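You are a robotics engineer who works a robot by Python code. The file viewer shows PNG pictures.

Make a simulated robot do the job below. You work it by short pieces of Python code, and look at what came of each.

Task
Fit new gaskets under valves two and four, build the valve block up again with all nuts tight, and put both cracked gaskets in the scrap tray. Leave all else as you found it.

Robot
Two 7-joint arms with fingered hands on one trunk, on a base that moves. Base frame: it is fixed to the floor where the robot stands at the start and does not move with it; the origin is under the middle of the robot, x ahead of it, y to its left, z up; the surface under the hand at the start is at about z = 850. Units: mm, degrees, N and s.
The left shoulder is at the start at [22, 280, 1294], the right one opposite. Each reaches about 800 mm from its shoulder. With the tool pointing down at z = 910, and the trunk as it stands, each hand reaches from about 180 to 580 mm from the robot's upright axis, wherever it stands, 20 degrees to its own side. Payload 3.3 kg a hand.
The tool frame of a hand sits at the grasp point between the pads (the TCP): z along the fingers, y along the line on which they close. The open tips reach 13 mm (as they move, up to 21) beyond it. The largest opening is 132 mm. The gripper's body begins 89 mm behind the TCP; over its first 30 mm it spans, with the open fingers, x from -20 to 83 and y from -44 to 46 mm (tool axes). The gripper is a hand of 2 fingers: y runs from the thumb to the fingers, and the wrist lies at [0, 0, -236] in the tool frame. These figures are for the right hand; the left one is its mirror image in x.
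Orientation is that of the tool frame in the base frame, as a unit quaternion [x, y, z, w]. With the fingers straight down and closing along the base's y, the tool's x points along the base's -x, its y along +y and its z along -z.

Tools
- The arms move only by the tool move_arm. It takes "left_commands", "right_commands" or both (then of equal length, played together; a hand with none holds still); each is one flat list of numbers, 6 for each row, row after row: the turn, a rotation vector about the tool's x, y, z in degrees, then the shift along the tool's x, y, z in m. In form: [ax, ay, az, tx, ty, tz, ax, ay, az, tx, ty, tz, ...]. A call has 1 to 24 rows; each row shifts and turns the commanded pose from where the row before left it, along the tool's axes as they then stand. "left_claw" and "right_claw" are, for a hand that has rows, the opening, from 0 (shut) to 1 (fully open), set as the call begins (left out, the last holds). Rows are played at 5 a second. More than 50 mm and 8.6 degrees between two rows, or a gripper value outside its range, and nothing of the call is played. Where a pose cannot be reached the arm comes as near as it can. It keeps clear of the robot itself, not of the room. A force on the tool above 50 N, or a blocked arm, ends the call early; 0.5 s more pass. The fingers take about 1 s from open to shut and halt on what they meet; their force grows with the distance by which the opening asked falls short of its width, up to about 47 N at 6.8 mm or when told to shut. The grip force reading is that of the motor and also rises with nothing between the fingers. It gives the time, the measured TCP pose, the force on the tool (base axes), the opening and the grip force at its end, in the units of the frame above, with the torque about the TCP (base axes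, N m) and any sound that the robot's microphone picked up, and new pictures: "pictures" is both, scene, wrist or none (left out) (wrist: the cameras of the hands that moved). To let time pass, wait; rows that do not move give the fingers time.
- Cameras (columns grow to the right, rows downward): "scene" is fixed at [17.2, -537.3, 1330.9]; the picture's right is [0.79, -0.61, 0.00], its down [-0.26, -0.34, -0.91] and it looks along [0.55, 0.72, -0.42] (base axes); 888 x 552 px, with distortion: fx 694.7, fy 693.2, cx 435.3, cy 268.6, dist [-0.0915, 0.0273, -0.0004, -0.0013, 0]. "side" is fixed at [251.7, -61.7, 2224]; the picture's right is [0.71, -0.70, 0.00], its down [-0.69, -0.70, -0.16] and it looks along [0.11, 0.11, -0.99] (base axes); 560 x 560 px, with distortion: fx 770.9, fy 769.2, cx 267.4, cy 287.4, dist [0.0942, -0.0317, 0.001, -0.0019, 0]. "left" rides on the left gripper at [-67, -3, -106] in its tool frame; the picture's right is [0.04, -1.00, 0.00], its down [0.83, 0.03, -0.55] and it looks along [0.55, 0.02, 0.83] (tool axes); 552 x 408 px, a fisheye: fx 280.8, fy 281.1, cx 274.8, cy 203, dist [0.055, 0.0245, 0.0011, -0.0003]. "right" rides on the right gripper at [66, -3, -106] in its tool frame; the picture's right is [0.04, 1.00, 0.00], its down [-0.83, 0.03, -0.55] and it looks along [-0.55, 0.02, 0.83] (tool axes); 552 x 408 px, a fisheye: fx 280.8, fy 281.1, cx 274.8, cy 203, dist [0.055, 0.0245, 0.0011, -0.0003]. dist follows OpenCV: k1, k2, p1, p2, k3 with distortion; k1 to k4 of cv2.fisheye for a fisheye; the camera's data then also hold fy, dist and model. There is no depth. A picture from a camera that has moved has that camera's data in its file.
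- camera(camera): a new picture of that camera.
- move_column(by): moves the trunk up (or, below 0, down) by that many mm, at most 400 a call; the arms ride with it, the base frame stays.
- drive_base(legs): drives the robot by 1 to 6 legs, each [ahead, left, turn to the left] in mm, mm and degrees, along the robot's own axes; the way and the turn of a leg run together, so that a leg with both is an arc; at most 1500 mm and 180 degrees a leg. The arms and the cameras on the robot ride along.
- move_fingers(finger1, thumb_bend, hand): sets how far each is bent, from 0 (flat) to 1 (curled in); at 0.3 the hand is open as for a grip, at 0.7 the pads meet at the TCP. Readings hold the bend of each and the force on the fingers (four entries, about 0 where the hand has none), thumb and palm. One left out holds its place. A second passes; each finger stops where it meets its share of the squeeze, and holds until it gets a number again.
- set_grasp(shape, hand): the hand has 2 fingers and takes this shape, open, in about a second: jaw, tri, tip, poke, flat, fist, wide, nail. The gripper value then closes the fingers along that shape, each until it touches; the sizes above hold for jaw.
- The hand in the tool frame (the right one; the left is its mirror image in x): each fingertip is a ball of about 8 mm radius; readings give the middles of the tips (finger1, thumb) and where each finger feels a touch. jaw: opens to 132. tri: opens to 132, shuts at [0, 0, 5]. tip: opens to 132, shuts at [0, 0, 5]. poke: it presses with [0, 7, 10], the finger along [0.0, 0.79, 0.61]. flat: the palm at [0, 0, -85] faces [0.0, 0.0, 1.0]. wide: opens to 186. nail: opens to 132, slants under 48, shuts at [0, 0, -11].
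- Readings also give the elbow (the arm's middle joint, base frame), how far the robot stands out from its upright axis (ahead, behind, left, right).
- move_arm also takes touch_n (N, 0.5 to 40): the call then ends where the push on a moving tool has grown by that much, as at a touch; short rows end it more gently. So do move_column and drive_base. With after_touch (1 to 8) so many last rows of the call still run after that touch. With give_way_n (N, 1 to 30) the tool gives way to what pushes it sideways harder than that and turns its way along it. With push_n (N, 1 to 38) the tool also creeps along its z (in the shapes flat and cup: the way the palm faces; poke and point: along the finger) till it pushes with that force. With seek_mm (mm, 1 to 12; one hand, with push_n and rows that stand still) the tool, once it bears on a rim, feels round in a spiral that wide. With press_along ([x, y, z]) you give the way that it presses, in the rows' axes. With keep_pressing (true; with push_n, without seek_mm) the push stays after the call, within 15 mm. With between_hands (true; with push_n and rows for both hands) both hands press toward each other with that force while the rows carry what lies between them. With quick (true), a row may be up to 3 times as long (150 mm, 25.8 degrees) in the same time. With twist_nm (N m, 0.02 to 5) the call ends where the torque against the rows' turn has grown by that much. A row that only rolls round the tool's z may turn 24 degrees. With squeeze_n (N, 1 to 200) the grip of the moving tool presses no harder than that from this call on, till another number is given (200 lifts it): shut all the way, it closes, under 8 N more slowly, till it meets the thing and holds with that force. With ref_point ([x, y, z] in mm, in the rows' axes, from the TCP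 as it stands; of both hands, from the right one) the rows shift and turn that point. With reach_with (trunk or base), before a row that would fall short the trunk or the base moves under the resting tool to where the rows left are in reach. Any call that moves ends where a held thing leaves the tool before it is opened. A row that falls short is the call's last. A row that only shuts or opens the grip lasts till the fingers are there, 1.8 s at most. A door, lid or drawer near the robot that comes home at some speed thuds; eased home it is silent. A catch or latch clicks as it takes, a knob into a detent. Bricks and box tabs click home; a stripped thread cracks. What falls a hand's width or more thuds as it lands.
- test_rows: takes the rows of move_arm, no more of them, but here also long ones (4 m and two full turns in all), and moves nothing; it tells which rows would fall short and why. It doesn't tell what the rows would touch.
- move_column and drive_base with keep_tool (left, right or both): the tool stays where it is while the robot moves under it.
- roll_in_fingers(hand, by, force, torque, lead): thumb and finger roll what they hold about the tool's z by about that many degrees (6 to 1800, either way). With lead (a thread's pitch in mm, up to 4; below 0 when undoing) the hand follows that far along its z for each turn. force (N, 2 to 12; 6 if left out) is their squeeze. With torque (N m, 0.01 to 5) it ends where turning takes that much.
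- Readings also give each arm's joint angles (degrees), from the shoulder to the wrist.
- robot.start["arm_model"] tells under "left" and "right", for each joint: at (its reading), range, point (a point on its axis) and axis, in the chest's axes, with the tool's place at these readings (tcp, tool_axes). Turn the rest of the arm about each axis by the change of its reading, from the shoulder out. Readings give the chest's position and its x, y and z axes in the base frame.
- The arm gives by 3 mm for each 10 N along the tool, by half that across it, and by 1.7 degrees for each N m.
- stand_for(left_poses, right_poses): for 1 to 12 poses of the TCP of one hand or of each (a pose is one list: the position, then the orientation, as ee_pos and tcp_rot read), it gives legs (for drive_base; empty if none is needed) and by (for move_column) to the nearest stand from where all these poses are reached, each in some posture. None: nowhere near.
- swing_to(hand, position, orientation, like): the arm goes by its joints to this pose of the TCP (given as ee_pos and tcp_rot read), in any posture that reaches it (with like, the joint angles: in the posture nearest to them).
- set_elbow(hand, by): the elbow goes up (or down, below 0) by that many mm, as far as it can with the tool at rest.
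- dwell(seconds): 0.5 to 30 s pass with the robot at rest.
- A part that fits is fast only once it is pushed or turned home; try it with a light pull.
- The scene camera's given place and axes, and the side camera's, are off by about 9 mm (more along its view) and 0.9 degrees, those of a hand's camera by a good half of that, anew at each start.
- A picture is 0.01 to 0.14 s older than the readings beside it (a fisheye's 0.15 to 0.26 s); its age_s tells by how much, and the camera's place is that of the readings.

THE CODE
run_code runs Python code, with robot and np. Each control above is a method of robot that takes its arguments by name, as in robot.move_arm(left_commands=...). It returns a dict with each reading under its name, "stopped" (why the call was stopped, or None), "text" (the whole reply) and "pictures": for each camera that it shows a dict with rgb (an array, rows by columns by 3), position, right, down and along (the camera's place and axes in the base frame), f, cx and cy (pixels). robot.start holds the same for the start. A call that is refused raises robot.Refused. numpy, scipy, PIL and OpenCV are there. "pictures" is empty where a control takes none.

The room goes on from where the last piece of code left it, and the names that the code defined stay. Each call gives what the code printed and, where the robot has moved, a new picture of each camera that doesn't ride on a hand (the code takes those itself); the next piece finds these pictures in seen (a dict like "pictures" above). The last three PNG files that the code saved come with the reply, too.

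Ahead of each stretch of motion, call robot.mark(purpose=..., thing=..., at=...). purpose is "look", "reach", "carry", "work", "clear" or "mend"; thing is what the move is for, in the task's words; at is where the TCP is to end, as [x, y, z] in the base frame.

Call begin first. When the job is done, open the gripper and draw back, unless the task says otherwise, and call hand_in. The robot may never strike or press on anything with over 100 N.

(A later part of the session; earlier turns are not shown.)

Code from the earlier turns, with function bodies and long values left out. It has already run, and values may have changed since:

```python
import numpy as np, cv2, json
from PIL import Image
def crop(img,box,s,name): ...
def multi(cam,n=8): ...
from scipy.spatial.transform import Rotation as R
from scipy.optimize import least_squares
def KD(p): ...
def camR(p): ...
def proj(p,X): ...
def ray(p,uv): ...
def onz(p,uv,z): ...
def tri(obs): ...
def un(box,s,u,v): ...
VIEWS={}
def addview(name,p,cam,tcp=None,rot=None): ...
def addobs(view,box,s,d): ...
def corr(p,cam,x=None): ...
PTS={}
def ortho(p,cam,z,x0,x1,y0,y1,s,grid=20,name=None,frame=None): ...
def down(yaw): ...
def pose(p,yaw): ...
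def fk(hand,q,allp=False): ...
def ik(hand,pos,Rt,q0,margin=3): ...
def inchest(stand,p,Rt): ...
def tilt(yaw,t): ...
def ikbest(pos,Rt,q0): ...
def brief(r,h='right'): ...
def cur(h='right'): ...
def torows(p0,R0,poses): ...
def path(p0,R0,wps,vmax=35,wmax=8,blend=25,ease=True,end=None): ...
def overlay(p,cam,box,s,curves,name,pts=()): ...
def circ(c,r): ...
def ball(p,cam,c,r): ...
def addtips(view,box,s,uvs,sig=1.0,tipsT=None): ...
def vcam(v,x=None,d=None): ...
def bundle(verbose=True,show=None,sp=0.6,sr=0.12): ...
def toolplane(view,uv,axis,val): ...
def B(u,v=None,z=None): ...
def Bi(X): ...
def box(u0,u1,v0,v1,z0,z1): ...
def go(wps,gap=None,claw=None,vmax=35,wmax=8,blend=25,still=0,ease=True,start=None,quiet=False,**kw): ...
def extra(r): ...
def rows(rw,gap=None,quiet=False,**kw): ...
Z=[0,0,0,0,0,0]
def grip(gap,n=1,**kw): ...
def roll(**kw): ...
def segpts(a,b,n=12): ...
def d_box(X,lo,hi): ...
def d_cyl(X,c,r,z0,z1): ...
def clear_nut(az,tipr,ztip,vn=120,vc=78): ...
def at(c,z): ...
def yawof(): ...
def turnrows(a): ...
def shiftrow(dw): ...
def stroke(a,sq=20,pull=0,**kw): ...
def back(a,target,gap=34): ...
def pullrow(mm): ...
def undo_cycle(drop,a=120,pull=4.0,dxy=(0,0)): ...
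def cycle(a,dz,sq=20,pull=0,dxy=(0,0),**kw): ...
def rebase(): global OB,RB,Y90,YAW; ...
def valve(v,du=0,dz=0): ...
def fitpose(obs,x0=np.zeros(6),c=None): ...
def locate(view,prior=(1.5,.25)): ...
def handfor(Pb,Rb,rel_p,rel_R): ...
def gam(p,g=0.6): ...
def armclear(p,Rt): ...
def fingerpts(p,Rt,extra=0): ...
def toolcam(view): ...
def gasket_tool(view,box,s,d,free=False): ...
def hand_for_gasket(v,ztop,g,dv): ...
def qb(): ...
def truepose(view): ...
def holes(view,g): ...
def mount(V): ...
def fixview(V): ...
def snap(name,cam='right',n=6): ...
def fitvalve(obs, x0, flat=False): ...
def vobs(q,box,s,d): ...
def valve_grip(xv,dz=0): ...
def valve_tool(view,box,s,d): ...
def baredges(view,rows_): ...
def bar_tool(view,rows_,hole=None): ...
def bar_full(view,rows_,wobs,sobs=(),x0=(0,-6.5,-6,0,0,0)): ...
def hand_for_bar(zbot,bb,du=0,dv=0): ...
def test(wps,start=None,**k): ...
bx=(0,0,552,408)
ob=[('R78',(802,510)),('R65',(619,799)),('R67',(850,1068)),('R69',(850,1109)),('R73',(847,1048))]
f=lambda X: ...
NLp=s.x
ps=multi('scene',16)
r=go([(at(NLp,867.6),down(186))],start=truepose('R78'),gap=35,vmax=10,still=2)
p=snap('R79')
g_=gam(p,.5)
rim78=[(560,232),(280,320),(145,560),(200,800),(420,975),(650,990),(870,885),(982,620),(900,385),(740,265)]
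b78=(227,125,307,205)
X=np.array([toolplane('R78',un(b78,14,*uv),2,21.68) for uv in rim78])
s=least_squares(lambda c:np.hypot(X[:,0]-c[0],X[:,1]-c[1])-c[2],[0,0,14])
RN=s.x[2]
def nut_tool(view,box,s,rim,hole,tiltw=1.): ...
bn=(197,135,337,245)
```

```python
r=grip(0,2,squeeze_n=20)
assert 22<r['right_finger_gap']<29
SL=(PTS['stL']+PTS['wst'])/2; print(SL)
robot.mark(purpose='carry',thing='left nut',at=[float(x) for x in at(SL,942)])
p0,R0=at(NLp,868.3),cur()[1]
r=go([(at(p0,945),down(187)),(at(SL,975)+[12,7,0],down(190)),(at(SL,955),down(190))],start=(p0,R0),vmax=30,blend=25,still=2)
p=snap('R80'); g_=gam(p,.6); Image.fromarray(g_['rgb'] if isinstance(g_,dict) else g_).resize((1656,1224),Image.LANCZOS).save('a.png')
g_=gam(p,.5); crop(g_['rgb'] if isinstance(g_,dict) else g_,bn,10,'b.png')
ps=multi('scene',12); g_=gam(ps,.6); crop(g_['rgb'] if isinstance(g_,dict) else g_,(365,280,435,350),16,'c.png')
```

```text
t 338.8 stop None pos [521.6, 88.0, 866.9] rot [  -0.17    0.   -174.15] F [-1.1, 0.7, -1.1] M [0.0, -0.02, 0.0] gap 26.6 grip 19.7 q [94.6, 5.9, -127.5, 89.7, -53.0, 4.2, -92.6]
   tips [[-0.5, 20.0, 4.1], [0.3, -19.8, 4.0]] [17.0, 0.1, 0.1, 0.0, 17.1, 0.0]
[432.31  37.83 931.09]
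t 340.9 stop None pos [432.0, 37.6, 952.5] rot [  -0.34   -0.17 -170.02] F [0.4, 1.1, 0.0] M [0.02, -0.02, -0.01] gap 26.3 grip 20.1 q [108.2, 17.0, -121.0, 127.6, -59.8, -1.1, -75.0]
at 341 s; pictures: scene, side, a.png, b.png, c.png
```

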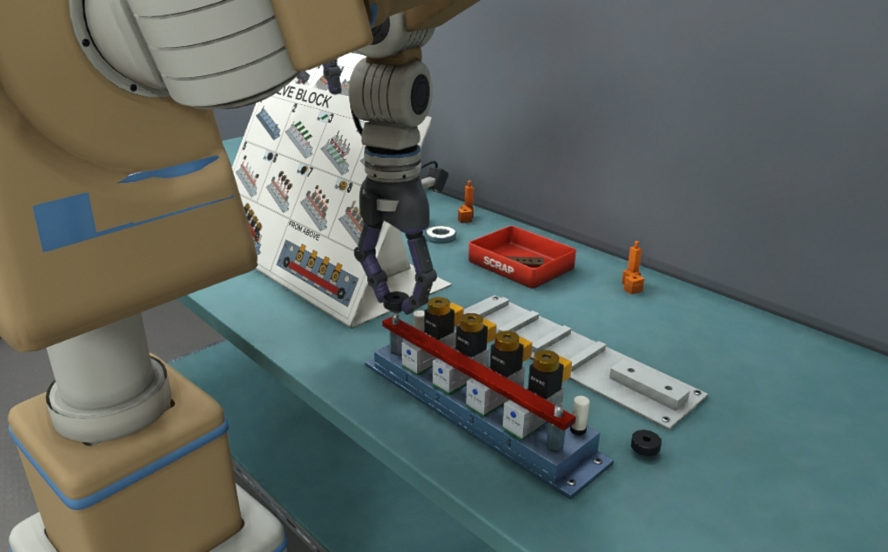

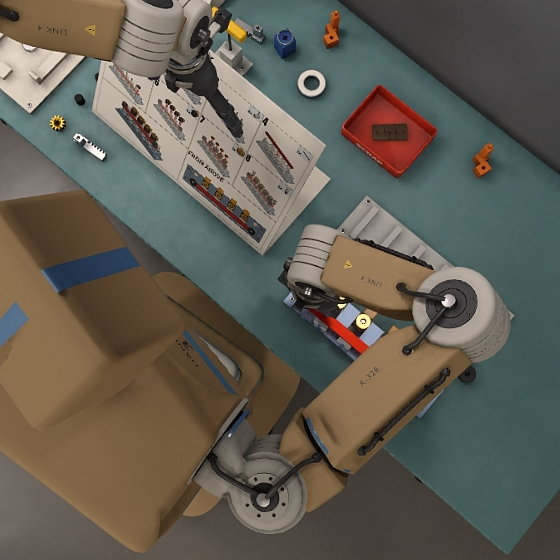

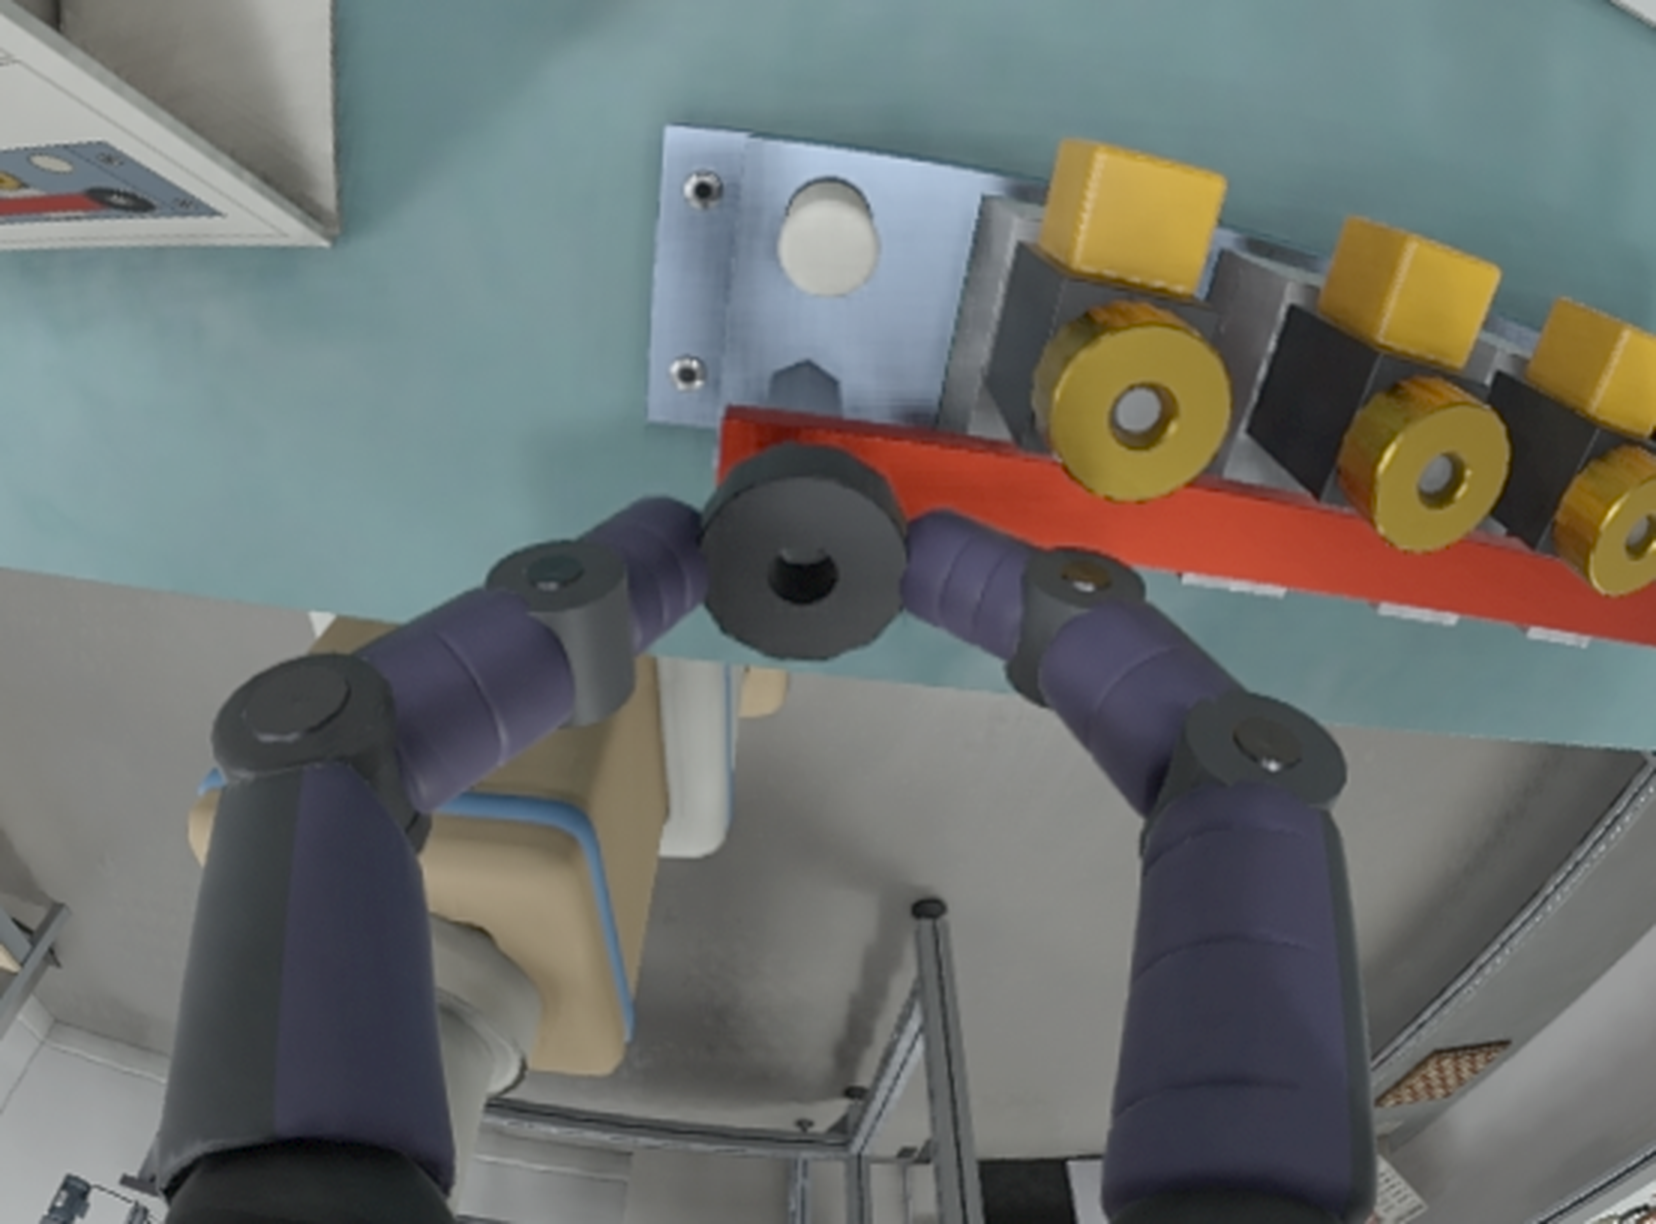

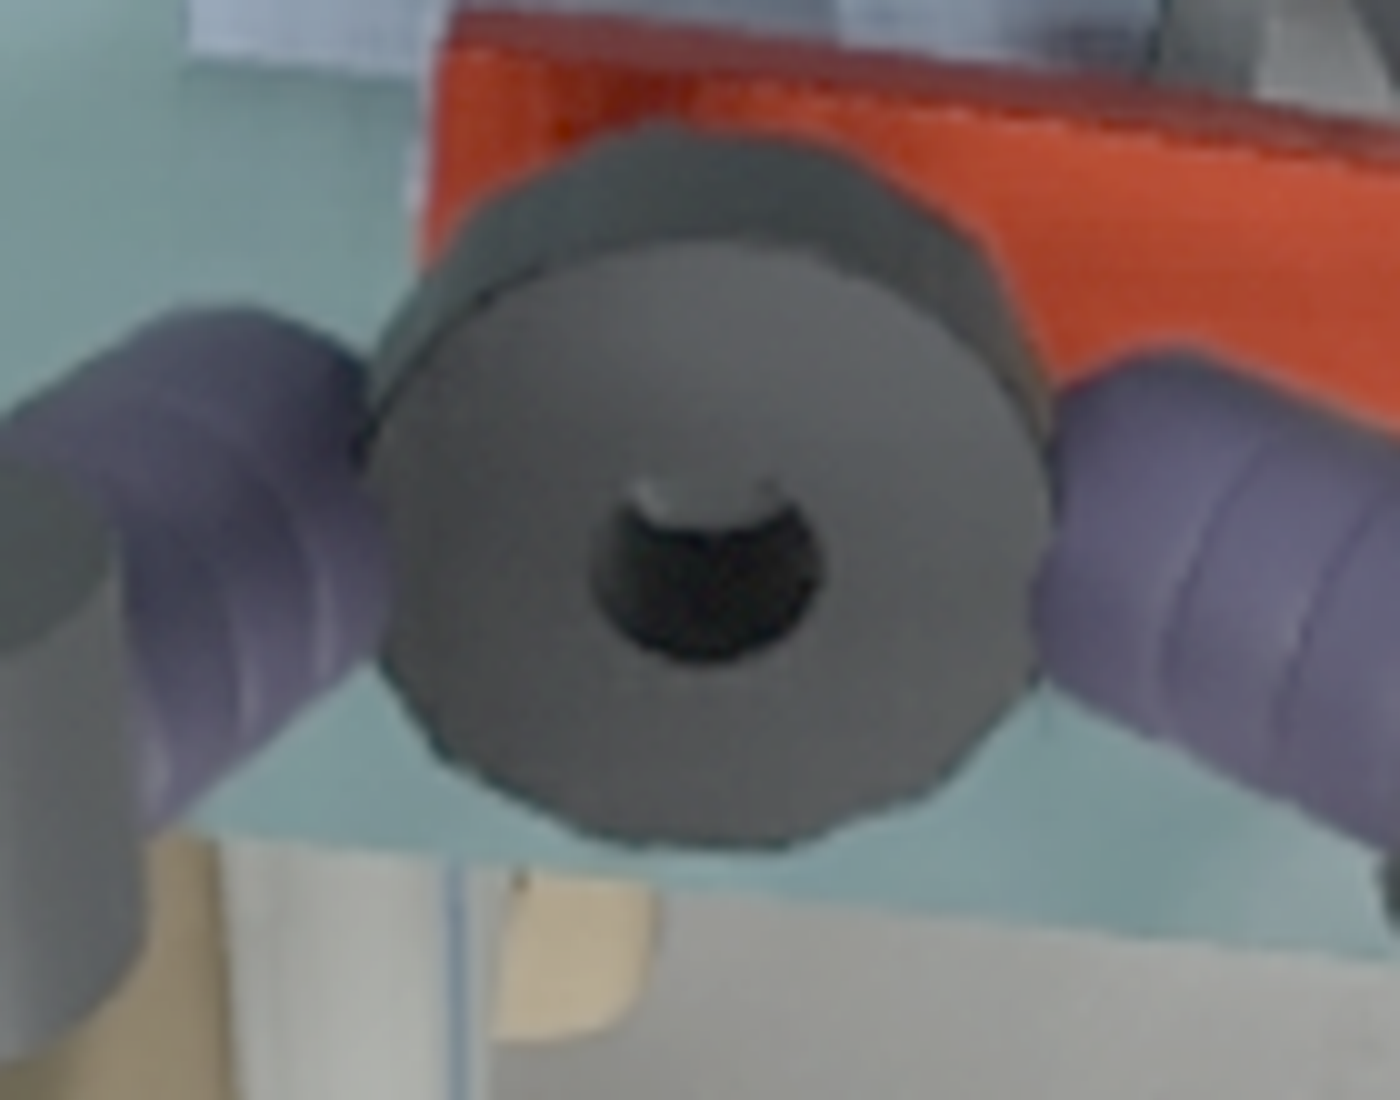

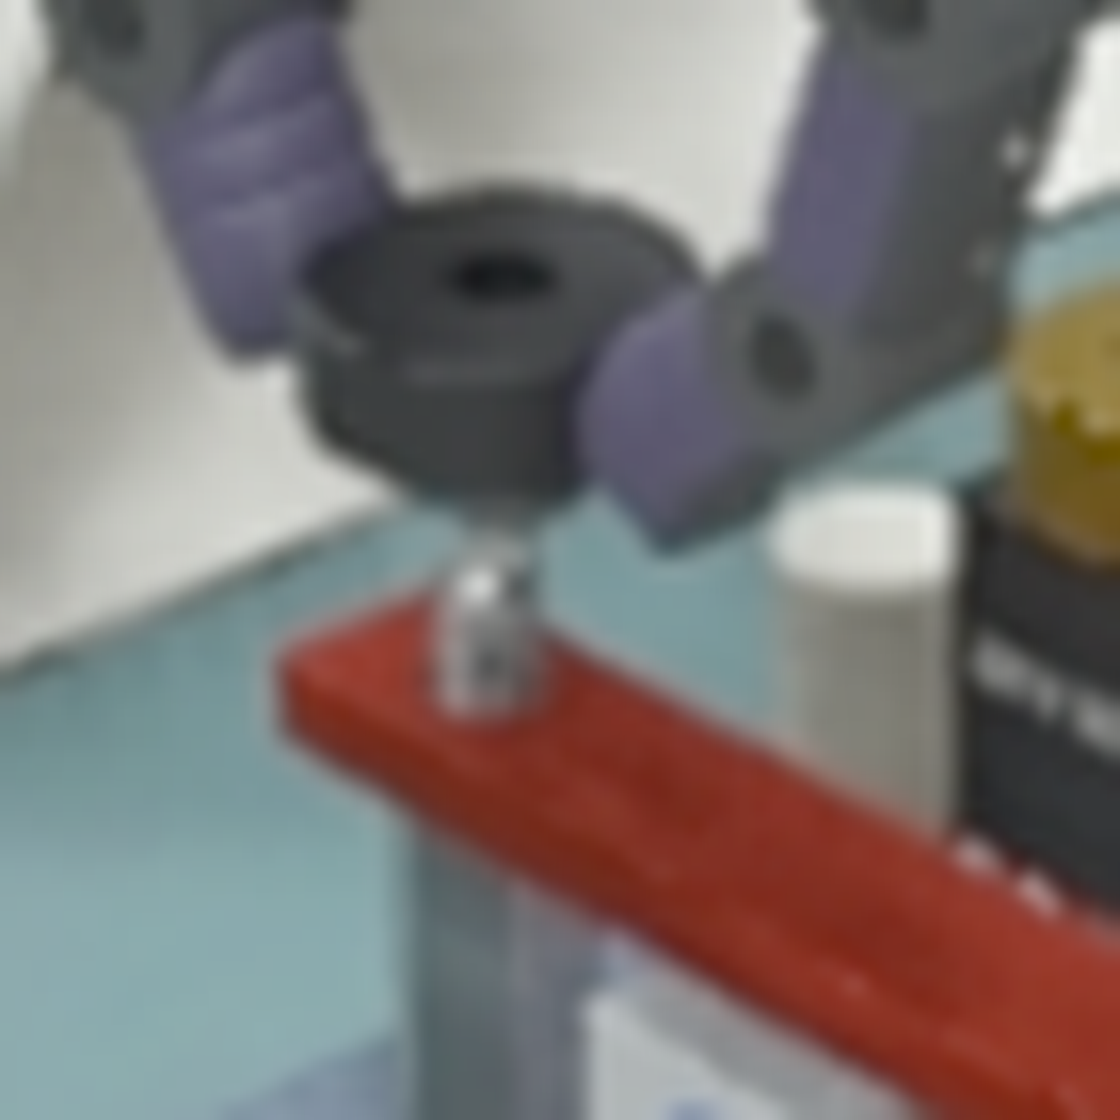

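```python
bx=(0,0,552,408)
addobs('R80',bx,3,{'bLr':(703,189),'bLf':(687,373),'sL':(828,248),'w1n':(1143,415),'c2':(1443,476),'pLr':(666,125),'pLf':(648,421)})
locate('R80',prior=(2.5,.3))
n=nut_tool('R80',bn,10,[(720,240),(500,300),(375,440),(385,670),(500,790),(720,850),(930,795),(1035,680),(1050,480),(950,330)],(708,563),tiltw=.1)
P_,R_=truepose('R80'); C=P_+R_.apply(n[:3]); print('nut top',C,'stud',SL,'offset',(C-SL).round(2))
qs=corr(ps,'scene'); print('scene px nut hole',(proj(qs,C)-(365,280)+.5)*16-.5,'stud top',(proj(qs,SL)-(365,280)+.5)*16-.5)
```

```text
R80 corr [-0.2   0.57  1.17 -0.07  0.01 -0.26] rms px 0.37 true tcp in block [-16.32 118.33 953.21]
R80 nut top in tool [-0.07  0.28 -0.37] tilt [-0.9  0.1] rms 0.11
nut top [431.75  35.94 953.59] stud [432.31  37.83 931.09] offset [-0.56 -1.89 22.5 ]
scene px nut hole [[487.66 289.82]] stud top [[485.11 550.01]]
at 341 s; pictures: none, as the robot has not moved
```

```python
r=rows([shiftrow([.3,1.6,-1]),shiftrow([0,.1,-2])]+[shiftrow([0,0,-3])]*4,touch_n=4)
p=snap('R81'); g_=gam(p,.6); Image.fromarray(g_['rgb'] if isinstance(g_,dict) else g_).resize((1656,1224),Image.LANCZOS).save('a.png')
ps=multi('scene',12); g_=gam(ps,.6); crop(g_['rgb'] if isinstance(g_,dict) else g_,(365,280,435,350),16,'c.png')
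```

```text
t 342.9 stop stopped in row 6 (right hand): the force on the tool changed by as much as was asked; the commanded pose now lies on the row's line, as far along as the tool got pos [432.8, 38.1, 941.6] rot [  -0.51   -0.34 -169.9 ] F [-2.8, 0.6, 1.6] M [0.01, 0.01, -0.02] gap 26.7 grip 20.5 q [106.0, 16.3, -121.8, 125.9, -59.4, -2.7, -76.1]
   > stopped in row 6 (right hand): the force on the tool changed by as much as was asked; the commanded pose now lies on the row's line, as far along as the tool got
at 343 s; pictures: scene, side, a.png, c.png
```

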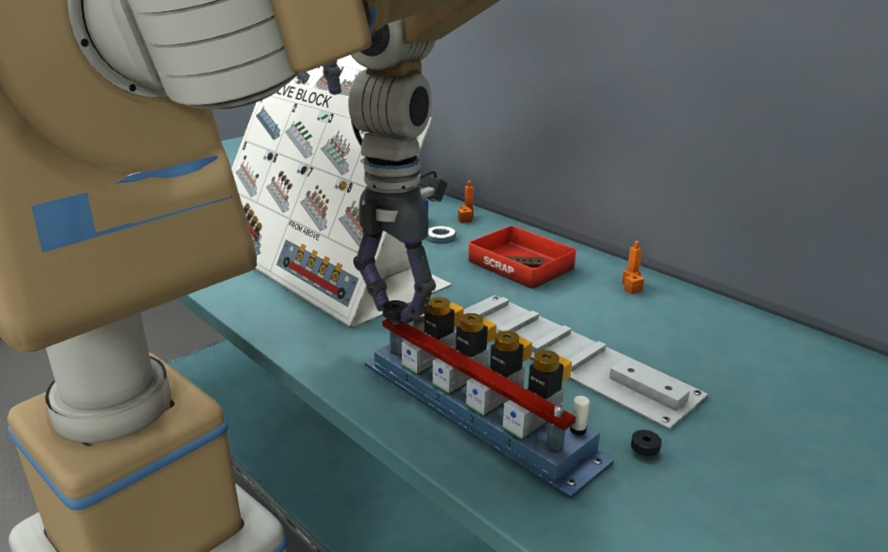

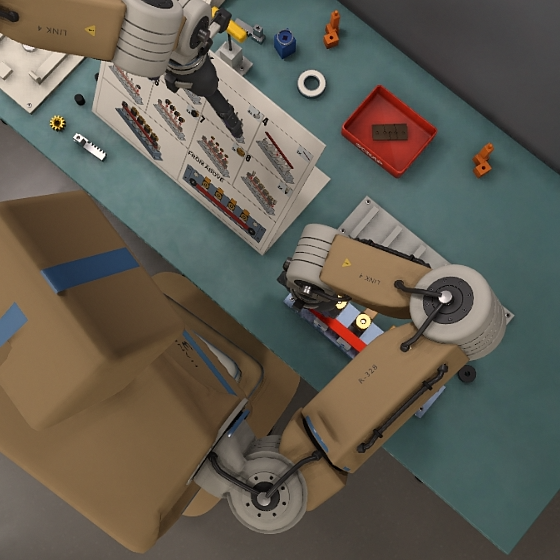

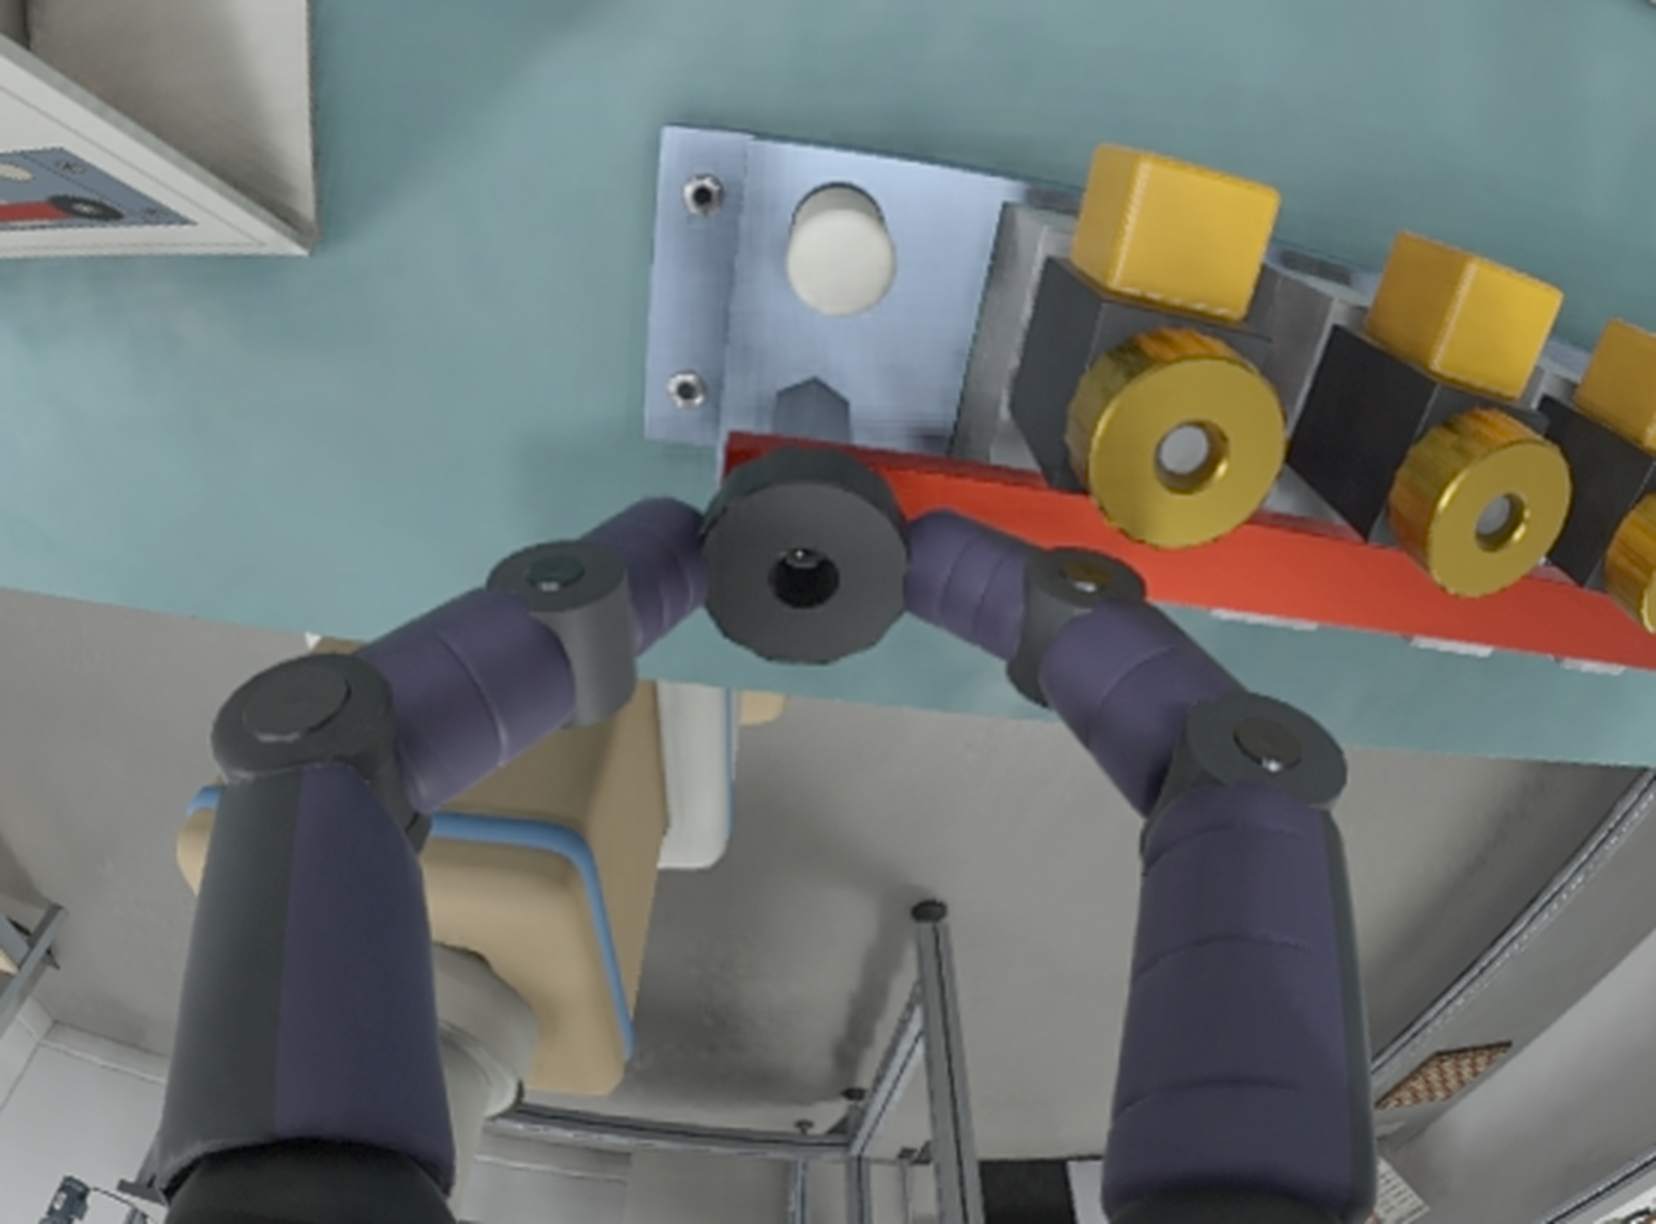

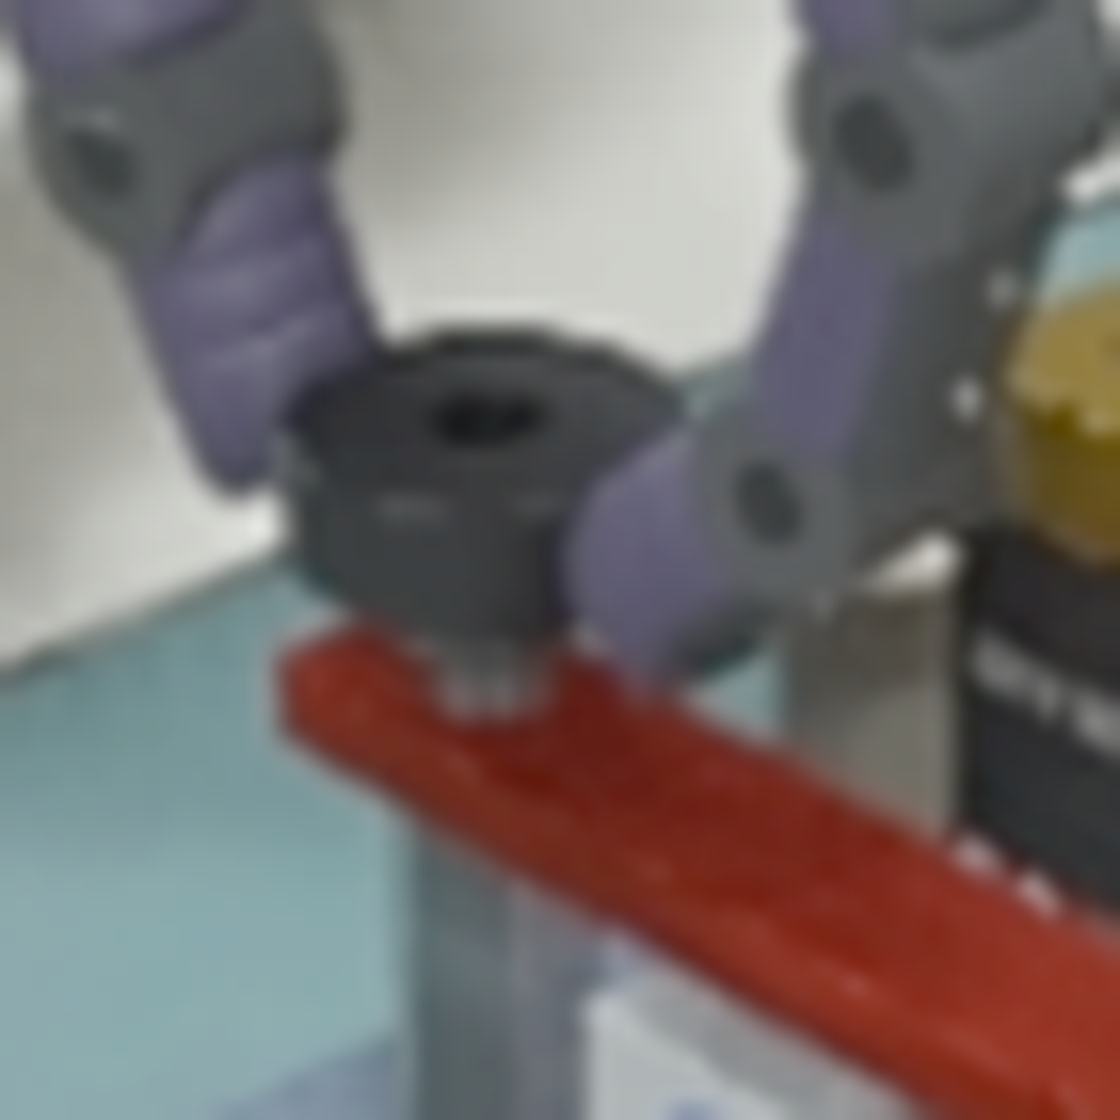

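```python
robot.mark(purpose='work',thing='left nut',at=[float(x) for x in at(SL,937.5)])
r=rows(turnrows(120),push_n=3,twist_nm=.2)
print(yawof())
ps=multi('scene',12); g_=gam(ps,.6); crop(g_['rgb'] if isinstance(g_,dict) else g_,(365,280,435,350),16,'c.png')
p=snap('R82'); g_=gam(p,.5); crop(g_['rgb'] if isinstance(g_,dict) else g_,bn,10,'b.png')
```

```text
t 344.5 stop None pos [433.6, 39.0, 940.6] rot [ 0.37  0.37 70.3 ] F [-1.9, -1.3, 1.5] M [0.01, 0.02, 0.02] gap 26.7 grip 20.4 q [99.4, 19.8, -113.0, 125.1, -68.7, -4.1, 41.9]
70.3034265721936
at 345 s; pictures: scene, side, c.png, b.png
```

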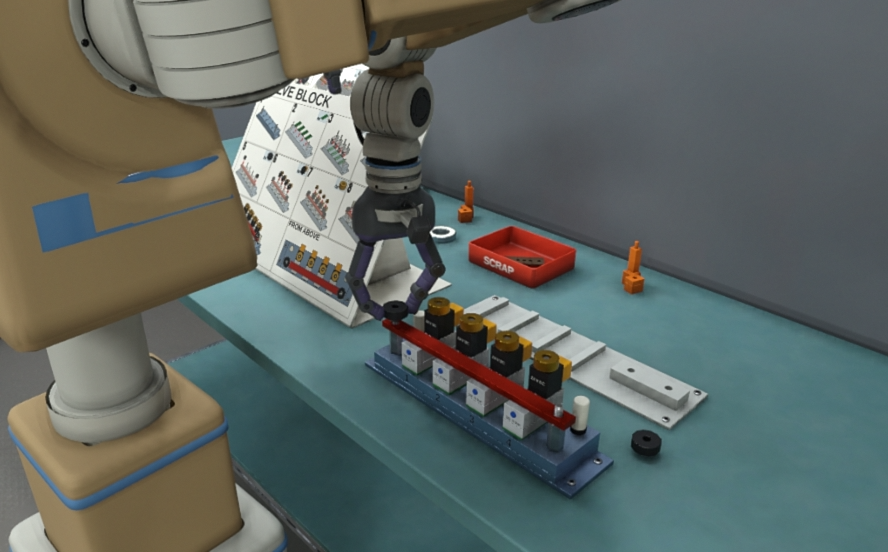

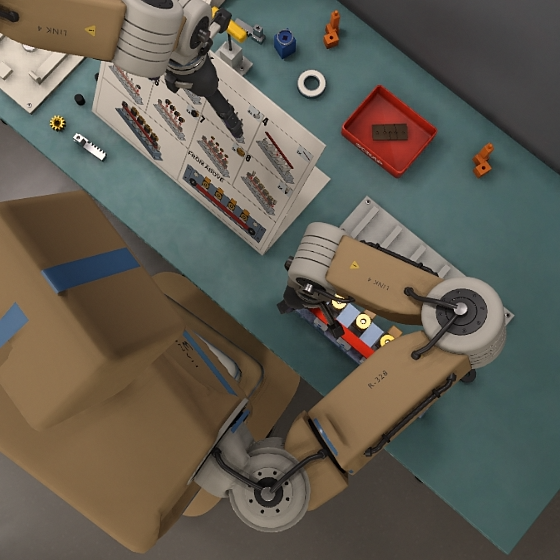

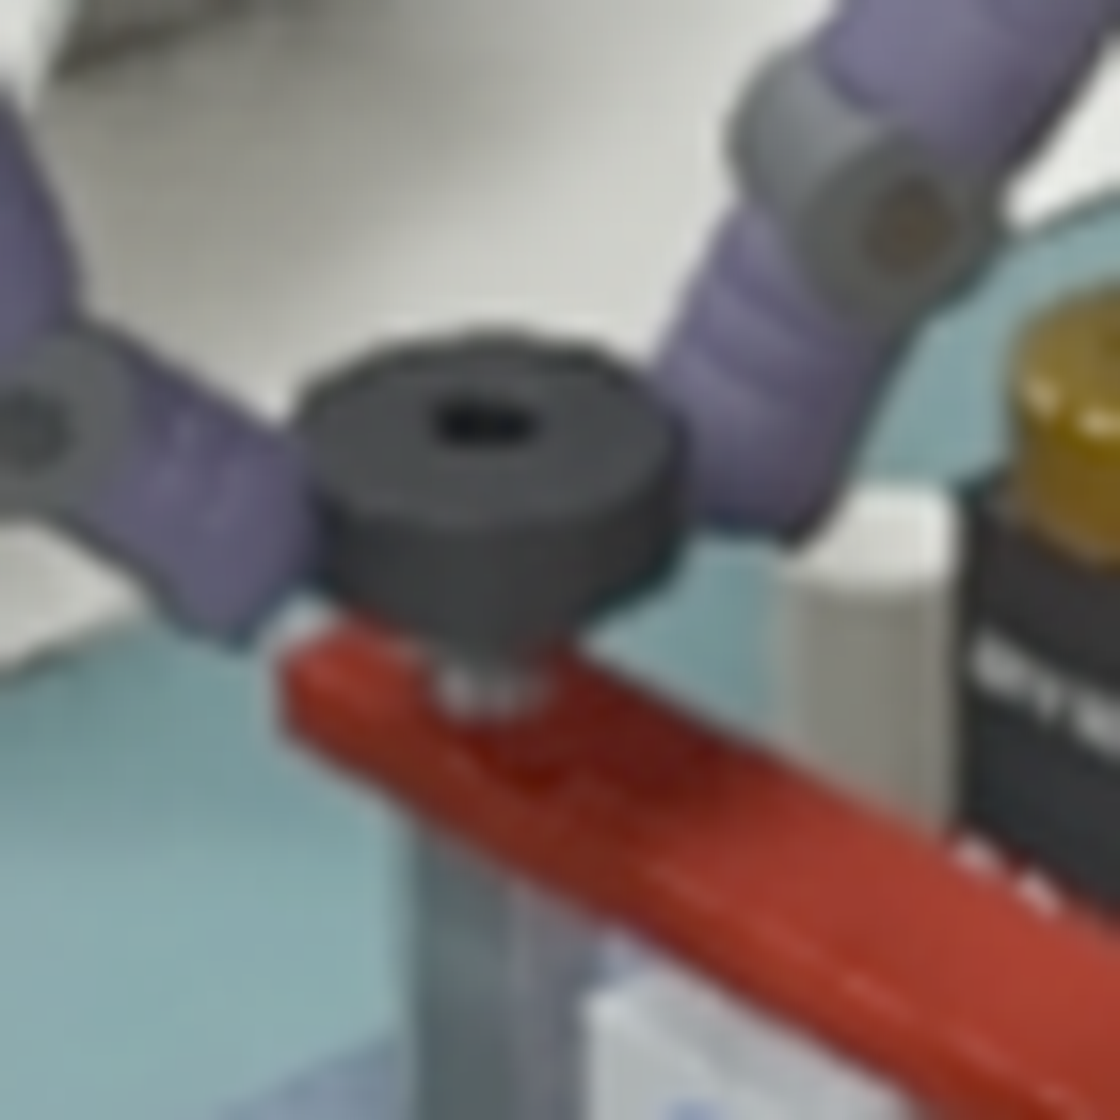

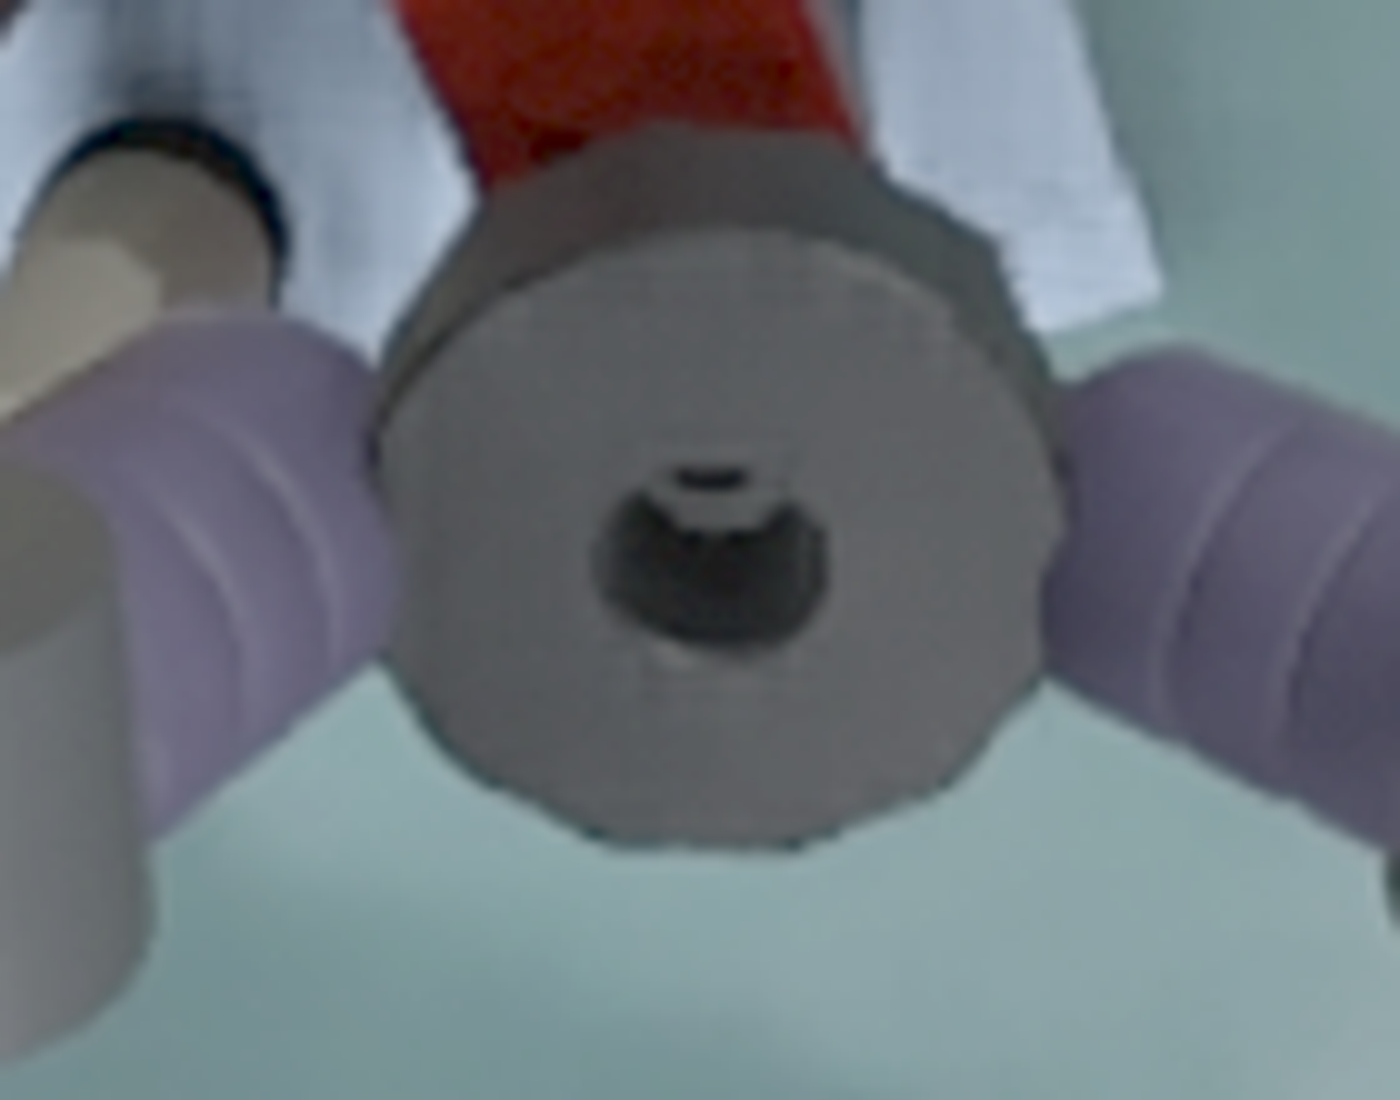

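```python
def nutz(S_,z0=940):
    ps=multi('scene',5); q=corr(ps,'scene'); im=cv2.GaussianBlur(ps['rgb'].astype(float).mean(2),(0,0),.8)
    zs=np.arange(934,945,.05); uv=proj(q,np.array([at(S_,z) for z in zs]))
    from scipy.ndimage import map_coordinates
    u0=np.mean([map_coordinates(im,[uv[:,1],uv[:,0]+d],order=3) for d in(-1,0,1)],0)
    return round(float(zs[u0.argmin()]),2)
print('nut top z',nutz(SL))
for i in range(4):
    r=cycle(120,-.33 if i else 0,dxy=(0,0) if i else (-.5,-.3),twist_nm=.2)
    print('   nut top z',nutz(SL))
    if r['stopped']: break
```

```text
nut top z 941.6
t 349.1 open at [434.0, 38.1, 939.4] pos [433.0, 37.2, 939.2] yaw 70.0 F [1.2, -3.2, 0.1] M 0.03 gap 23.4 None
   nut top z 941.05
t 354.0 open at [433.2, 38.0, 938.6] pos [432.6, 38.1, 938.6] yaw 70.2 F [-2.6, -1.1, -1.0] M 0.03 gap 24.3 None
   nut top z 940.7
t 358.8 open at [432.5, 38.1, 939.3] pos [433.9, 37.5, 938.0] yaw 70.0 F [-0.3, -2.7, 0.9] M 0.0 gap 25.4 None
   nut top z 940.6
t 363.8 open at [432.7, 38.2, 938.5] pos [433.2, 37.3, 938.3] yaw 70.2 F [-1.2, -1.2, -0.4] M -0.01 gap 25.9 None
   nut top z 940.15
at 364 s; pictures: scene, side
```

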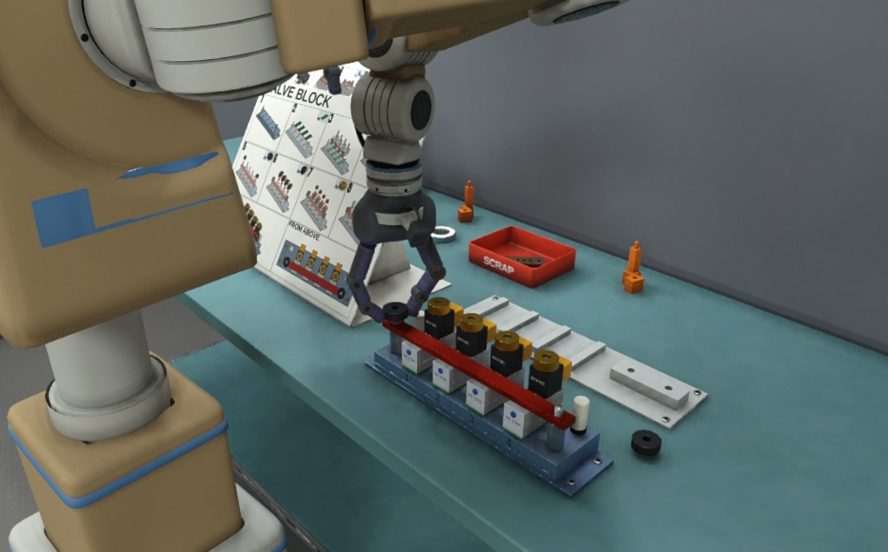

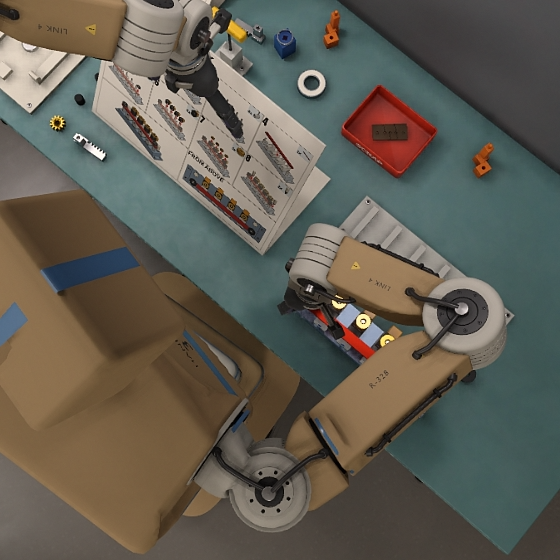

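```python
from scipy.ndimage import map_coordinates
def nutz_in(ps,S_):
    q=corr(ps,'scene'); im=cv2.GaussianBlur(ps['rgb'].astype(float).mean(2),(0,0),.8)
    zs=np.arange(934,945,.05); uv=proj(q,np.array([at(S_,z) for z in zs]))
    u0=np.mean([map_coordinates(im,[uv[:,1],uv[:,0]+d],order=3) for d in(-1,0,1)],0)
    return round(float(zs[u0.argmin()]),2)
SR=PTS['stR']
ZL0=nutz_in(VIEWS['scene']['p'],SL); ZR0=nutz_in(VIEWS['scene']['p'],SR); print('original',ZL0,ZR0)
nL=5
for i in range(5):
    z=nutz(SL)
    if z<ZL0+.75: break
    r=cycle(120,-.2,dxy=(-.2,-.3) if i==0 else (0,0),twist_nm=.12); nL+=1
    print(nL,'   nut top z',nutz(SL))
    if r['stopped']: break
```

```text
original 937.3 937.2
t 368.6 open at [432.7, 38.2, 937.3] pos [432.5, 36.8, 937.9] yaw 70.0 F [-1.5, -1.4, -0.1] M 0.01 gap 25.5 None
6    nut top z 939.5
t 373.5 open at [432.7, 38.0, 938.8] pos [432.8, 37.6, 938.3] yaw 70.2 F [-2.5, -0.5, -0.4] M 0.03 gap 24.9 None
7    nut top z 938.9
t 378.3 open at [433.7, 38.3, 937.2] pos [432.1, 37.8, 937.9] yaw 70.0 F [-3.4, -2.3, 0.6] M 0.02 gap 24.4 None
8    nut top z 938.6
t 383.8 open at [430.8, 37.9, 938.9] pos [433.5, 37.6, 937.6] yaw 70.0 F [1.0, -1.5, -0.2] M 0.02 gap 23.4 None
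9    nut top z 938.5
t 388.7 open at [434.3, 38.7, 938.6] pos [432.8, 37.1, 937.9] yaw 70.1 F [-4.3, -2.4, 1.1] M 0.0 gap 23.7 None
10    nut top z 938.1
at 389 s; pictures: scene, side
```

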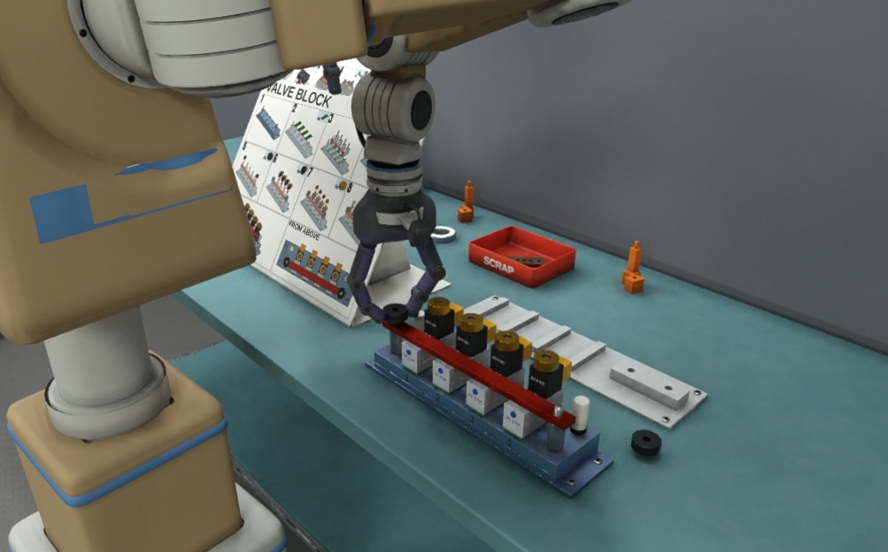

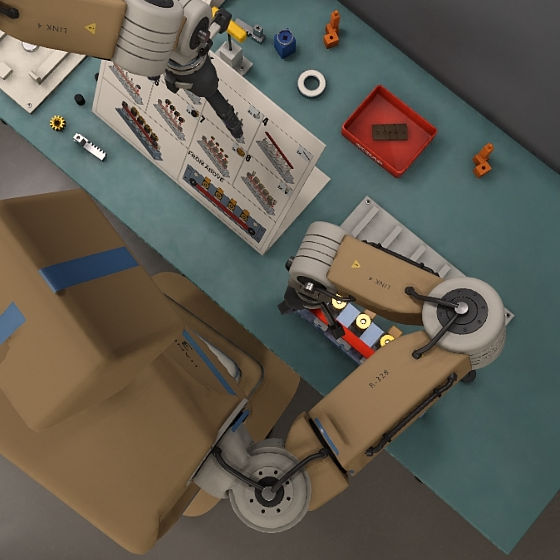

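```python
def slowcycle(dz,step,tw,sq=20,dxy=(0,0),y0=190,a=120):
    back=y0-yawof()%360 if y0>180 else y0-yawof()
    rw=[Z]+turnrows(-back); Rn=cur()[1]*R.from_euler('z',-back,degrees=True)
    if abs(dz)>.01 or np.any(dxy): rw+=[[0,0,0]+list(Rn.inv().apply([dxy[0],dxy[1],dz])/1000)]
    r=rows(rw,gap=34,quiet=True)
    n=int(np.ceil(a/step))
    r=rows([Z]+[[0,0,a/n,0,0,0]]*n,gap=0,squeeze_n=sq,twist_nm=tw,quiet=True)
    print('t',r['t'],'pos',r['right_ee_pos'],'yaw',round(yawof(),1),'F',r['right_contact_force'],'M',r['right_moment'],'gap',r['right_finger_gap'],r['stopped']); extra(r); return r
r=slowcycle(-.2,18,.1,dxy=(-.4,-.4)); nL+=1; print(nL,nutz(SL))
if not r['stopped']:
    r=slowcycle(-.2,11,.1); nL+=1; print(nL,nutz(SL))
```

```text
t 394.3 pos [432.2, 37.3, 938.1] yaw 70.2 F [-0.9, 0.7, 1.3] M [0.0, 0.0, 0.07] gap 25.0 None
11 937.55
t 400.3 pos [432.8, 37.7, 936.7] yaw 70.0 F [1.4, 2.0, 0.5] M [0.04, 0.01, 0.1] gap 25.5 None
12 937.15
at 400 s; pictures: scene, side
```

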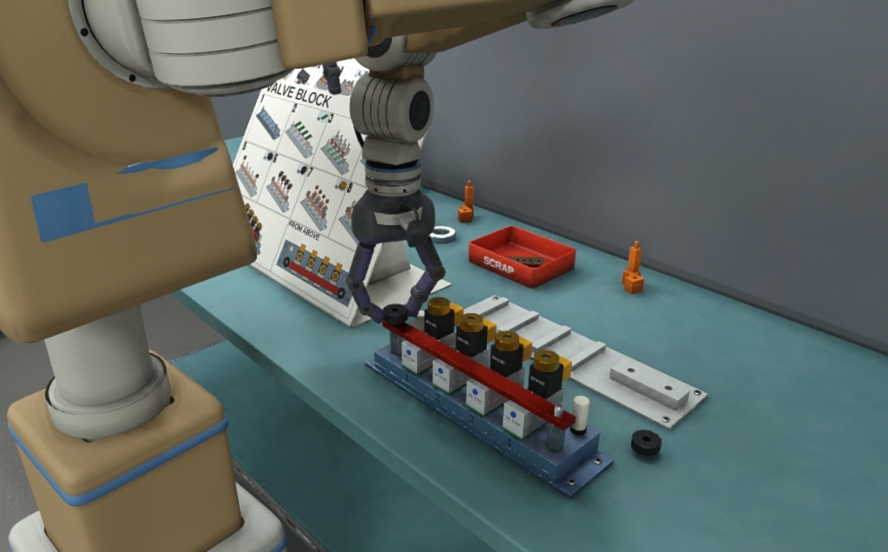

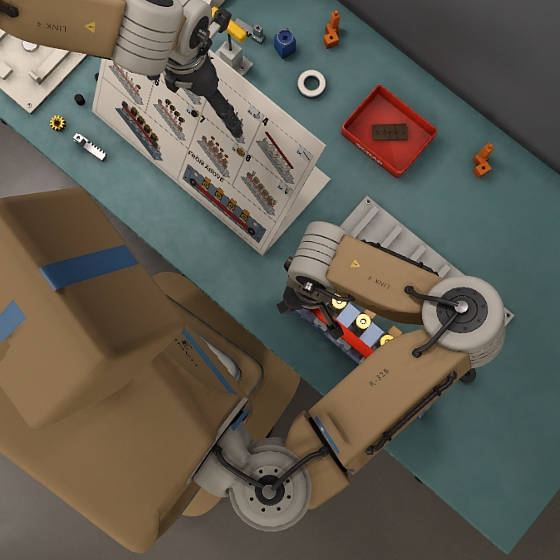

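```python
r=slowcycle(0,6,.22,sq=25,y0=160,a=90); print(nutz(SL))
p=snap('R83'); g_=gam(p,.5); crop(g_['rgb'] if isinstance(g_,dict) else g_,bn,8,'b.png')
ps=multi('scene',12); g_=gam(ps,.6); crop(g_['rgb'] if isinstance(g_,dict) else g_,(365,280,435,350),14,'c.png')
g_=gam(VIEWS['scene']['p'],.6); crop(g_['rgb'] if isinstance(g_,dict) else g_,(365,280,435,350),14,'a.png')
```

```text
t 407.0 pos [433.3, 38.0, 937.4] yaw 105.1 F [1.4, 1.3, -0.1] M [0.01, 0.02, 0.14] gap 26.4 stopped in row 11 (right hand): the torque grew by the amount asked; the commanded pose is now the measured one
   > stopped in row 11 (right hand): the torque grew by the amount asked; the commanded pose is now the measured one
937.0
at 407 s; pictures: scene, side, b.png, c.png, a.png
```

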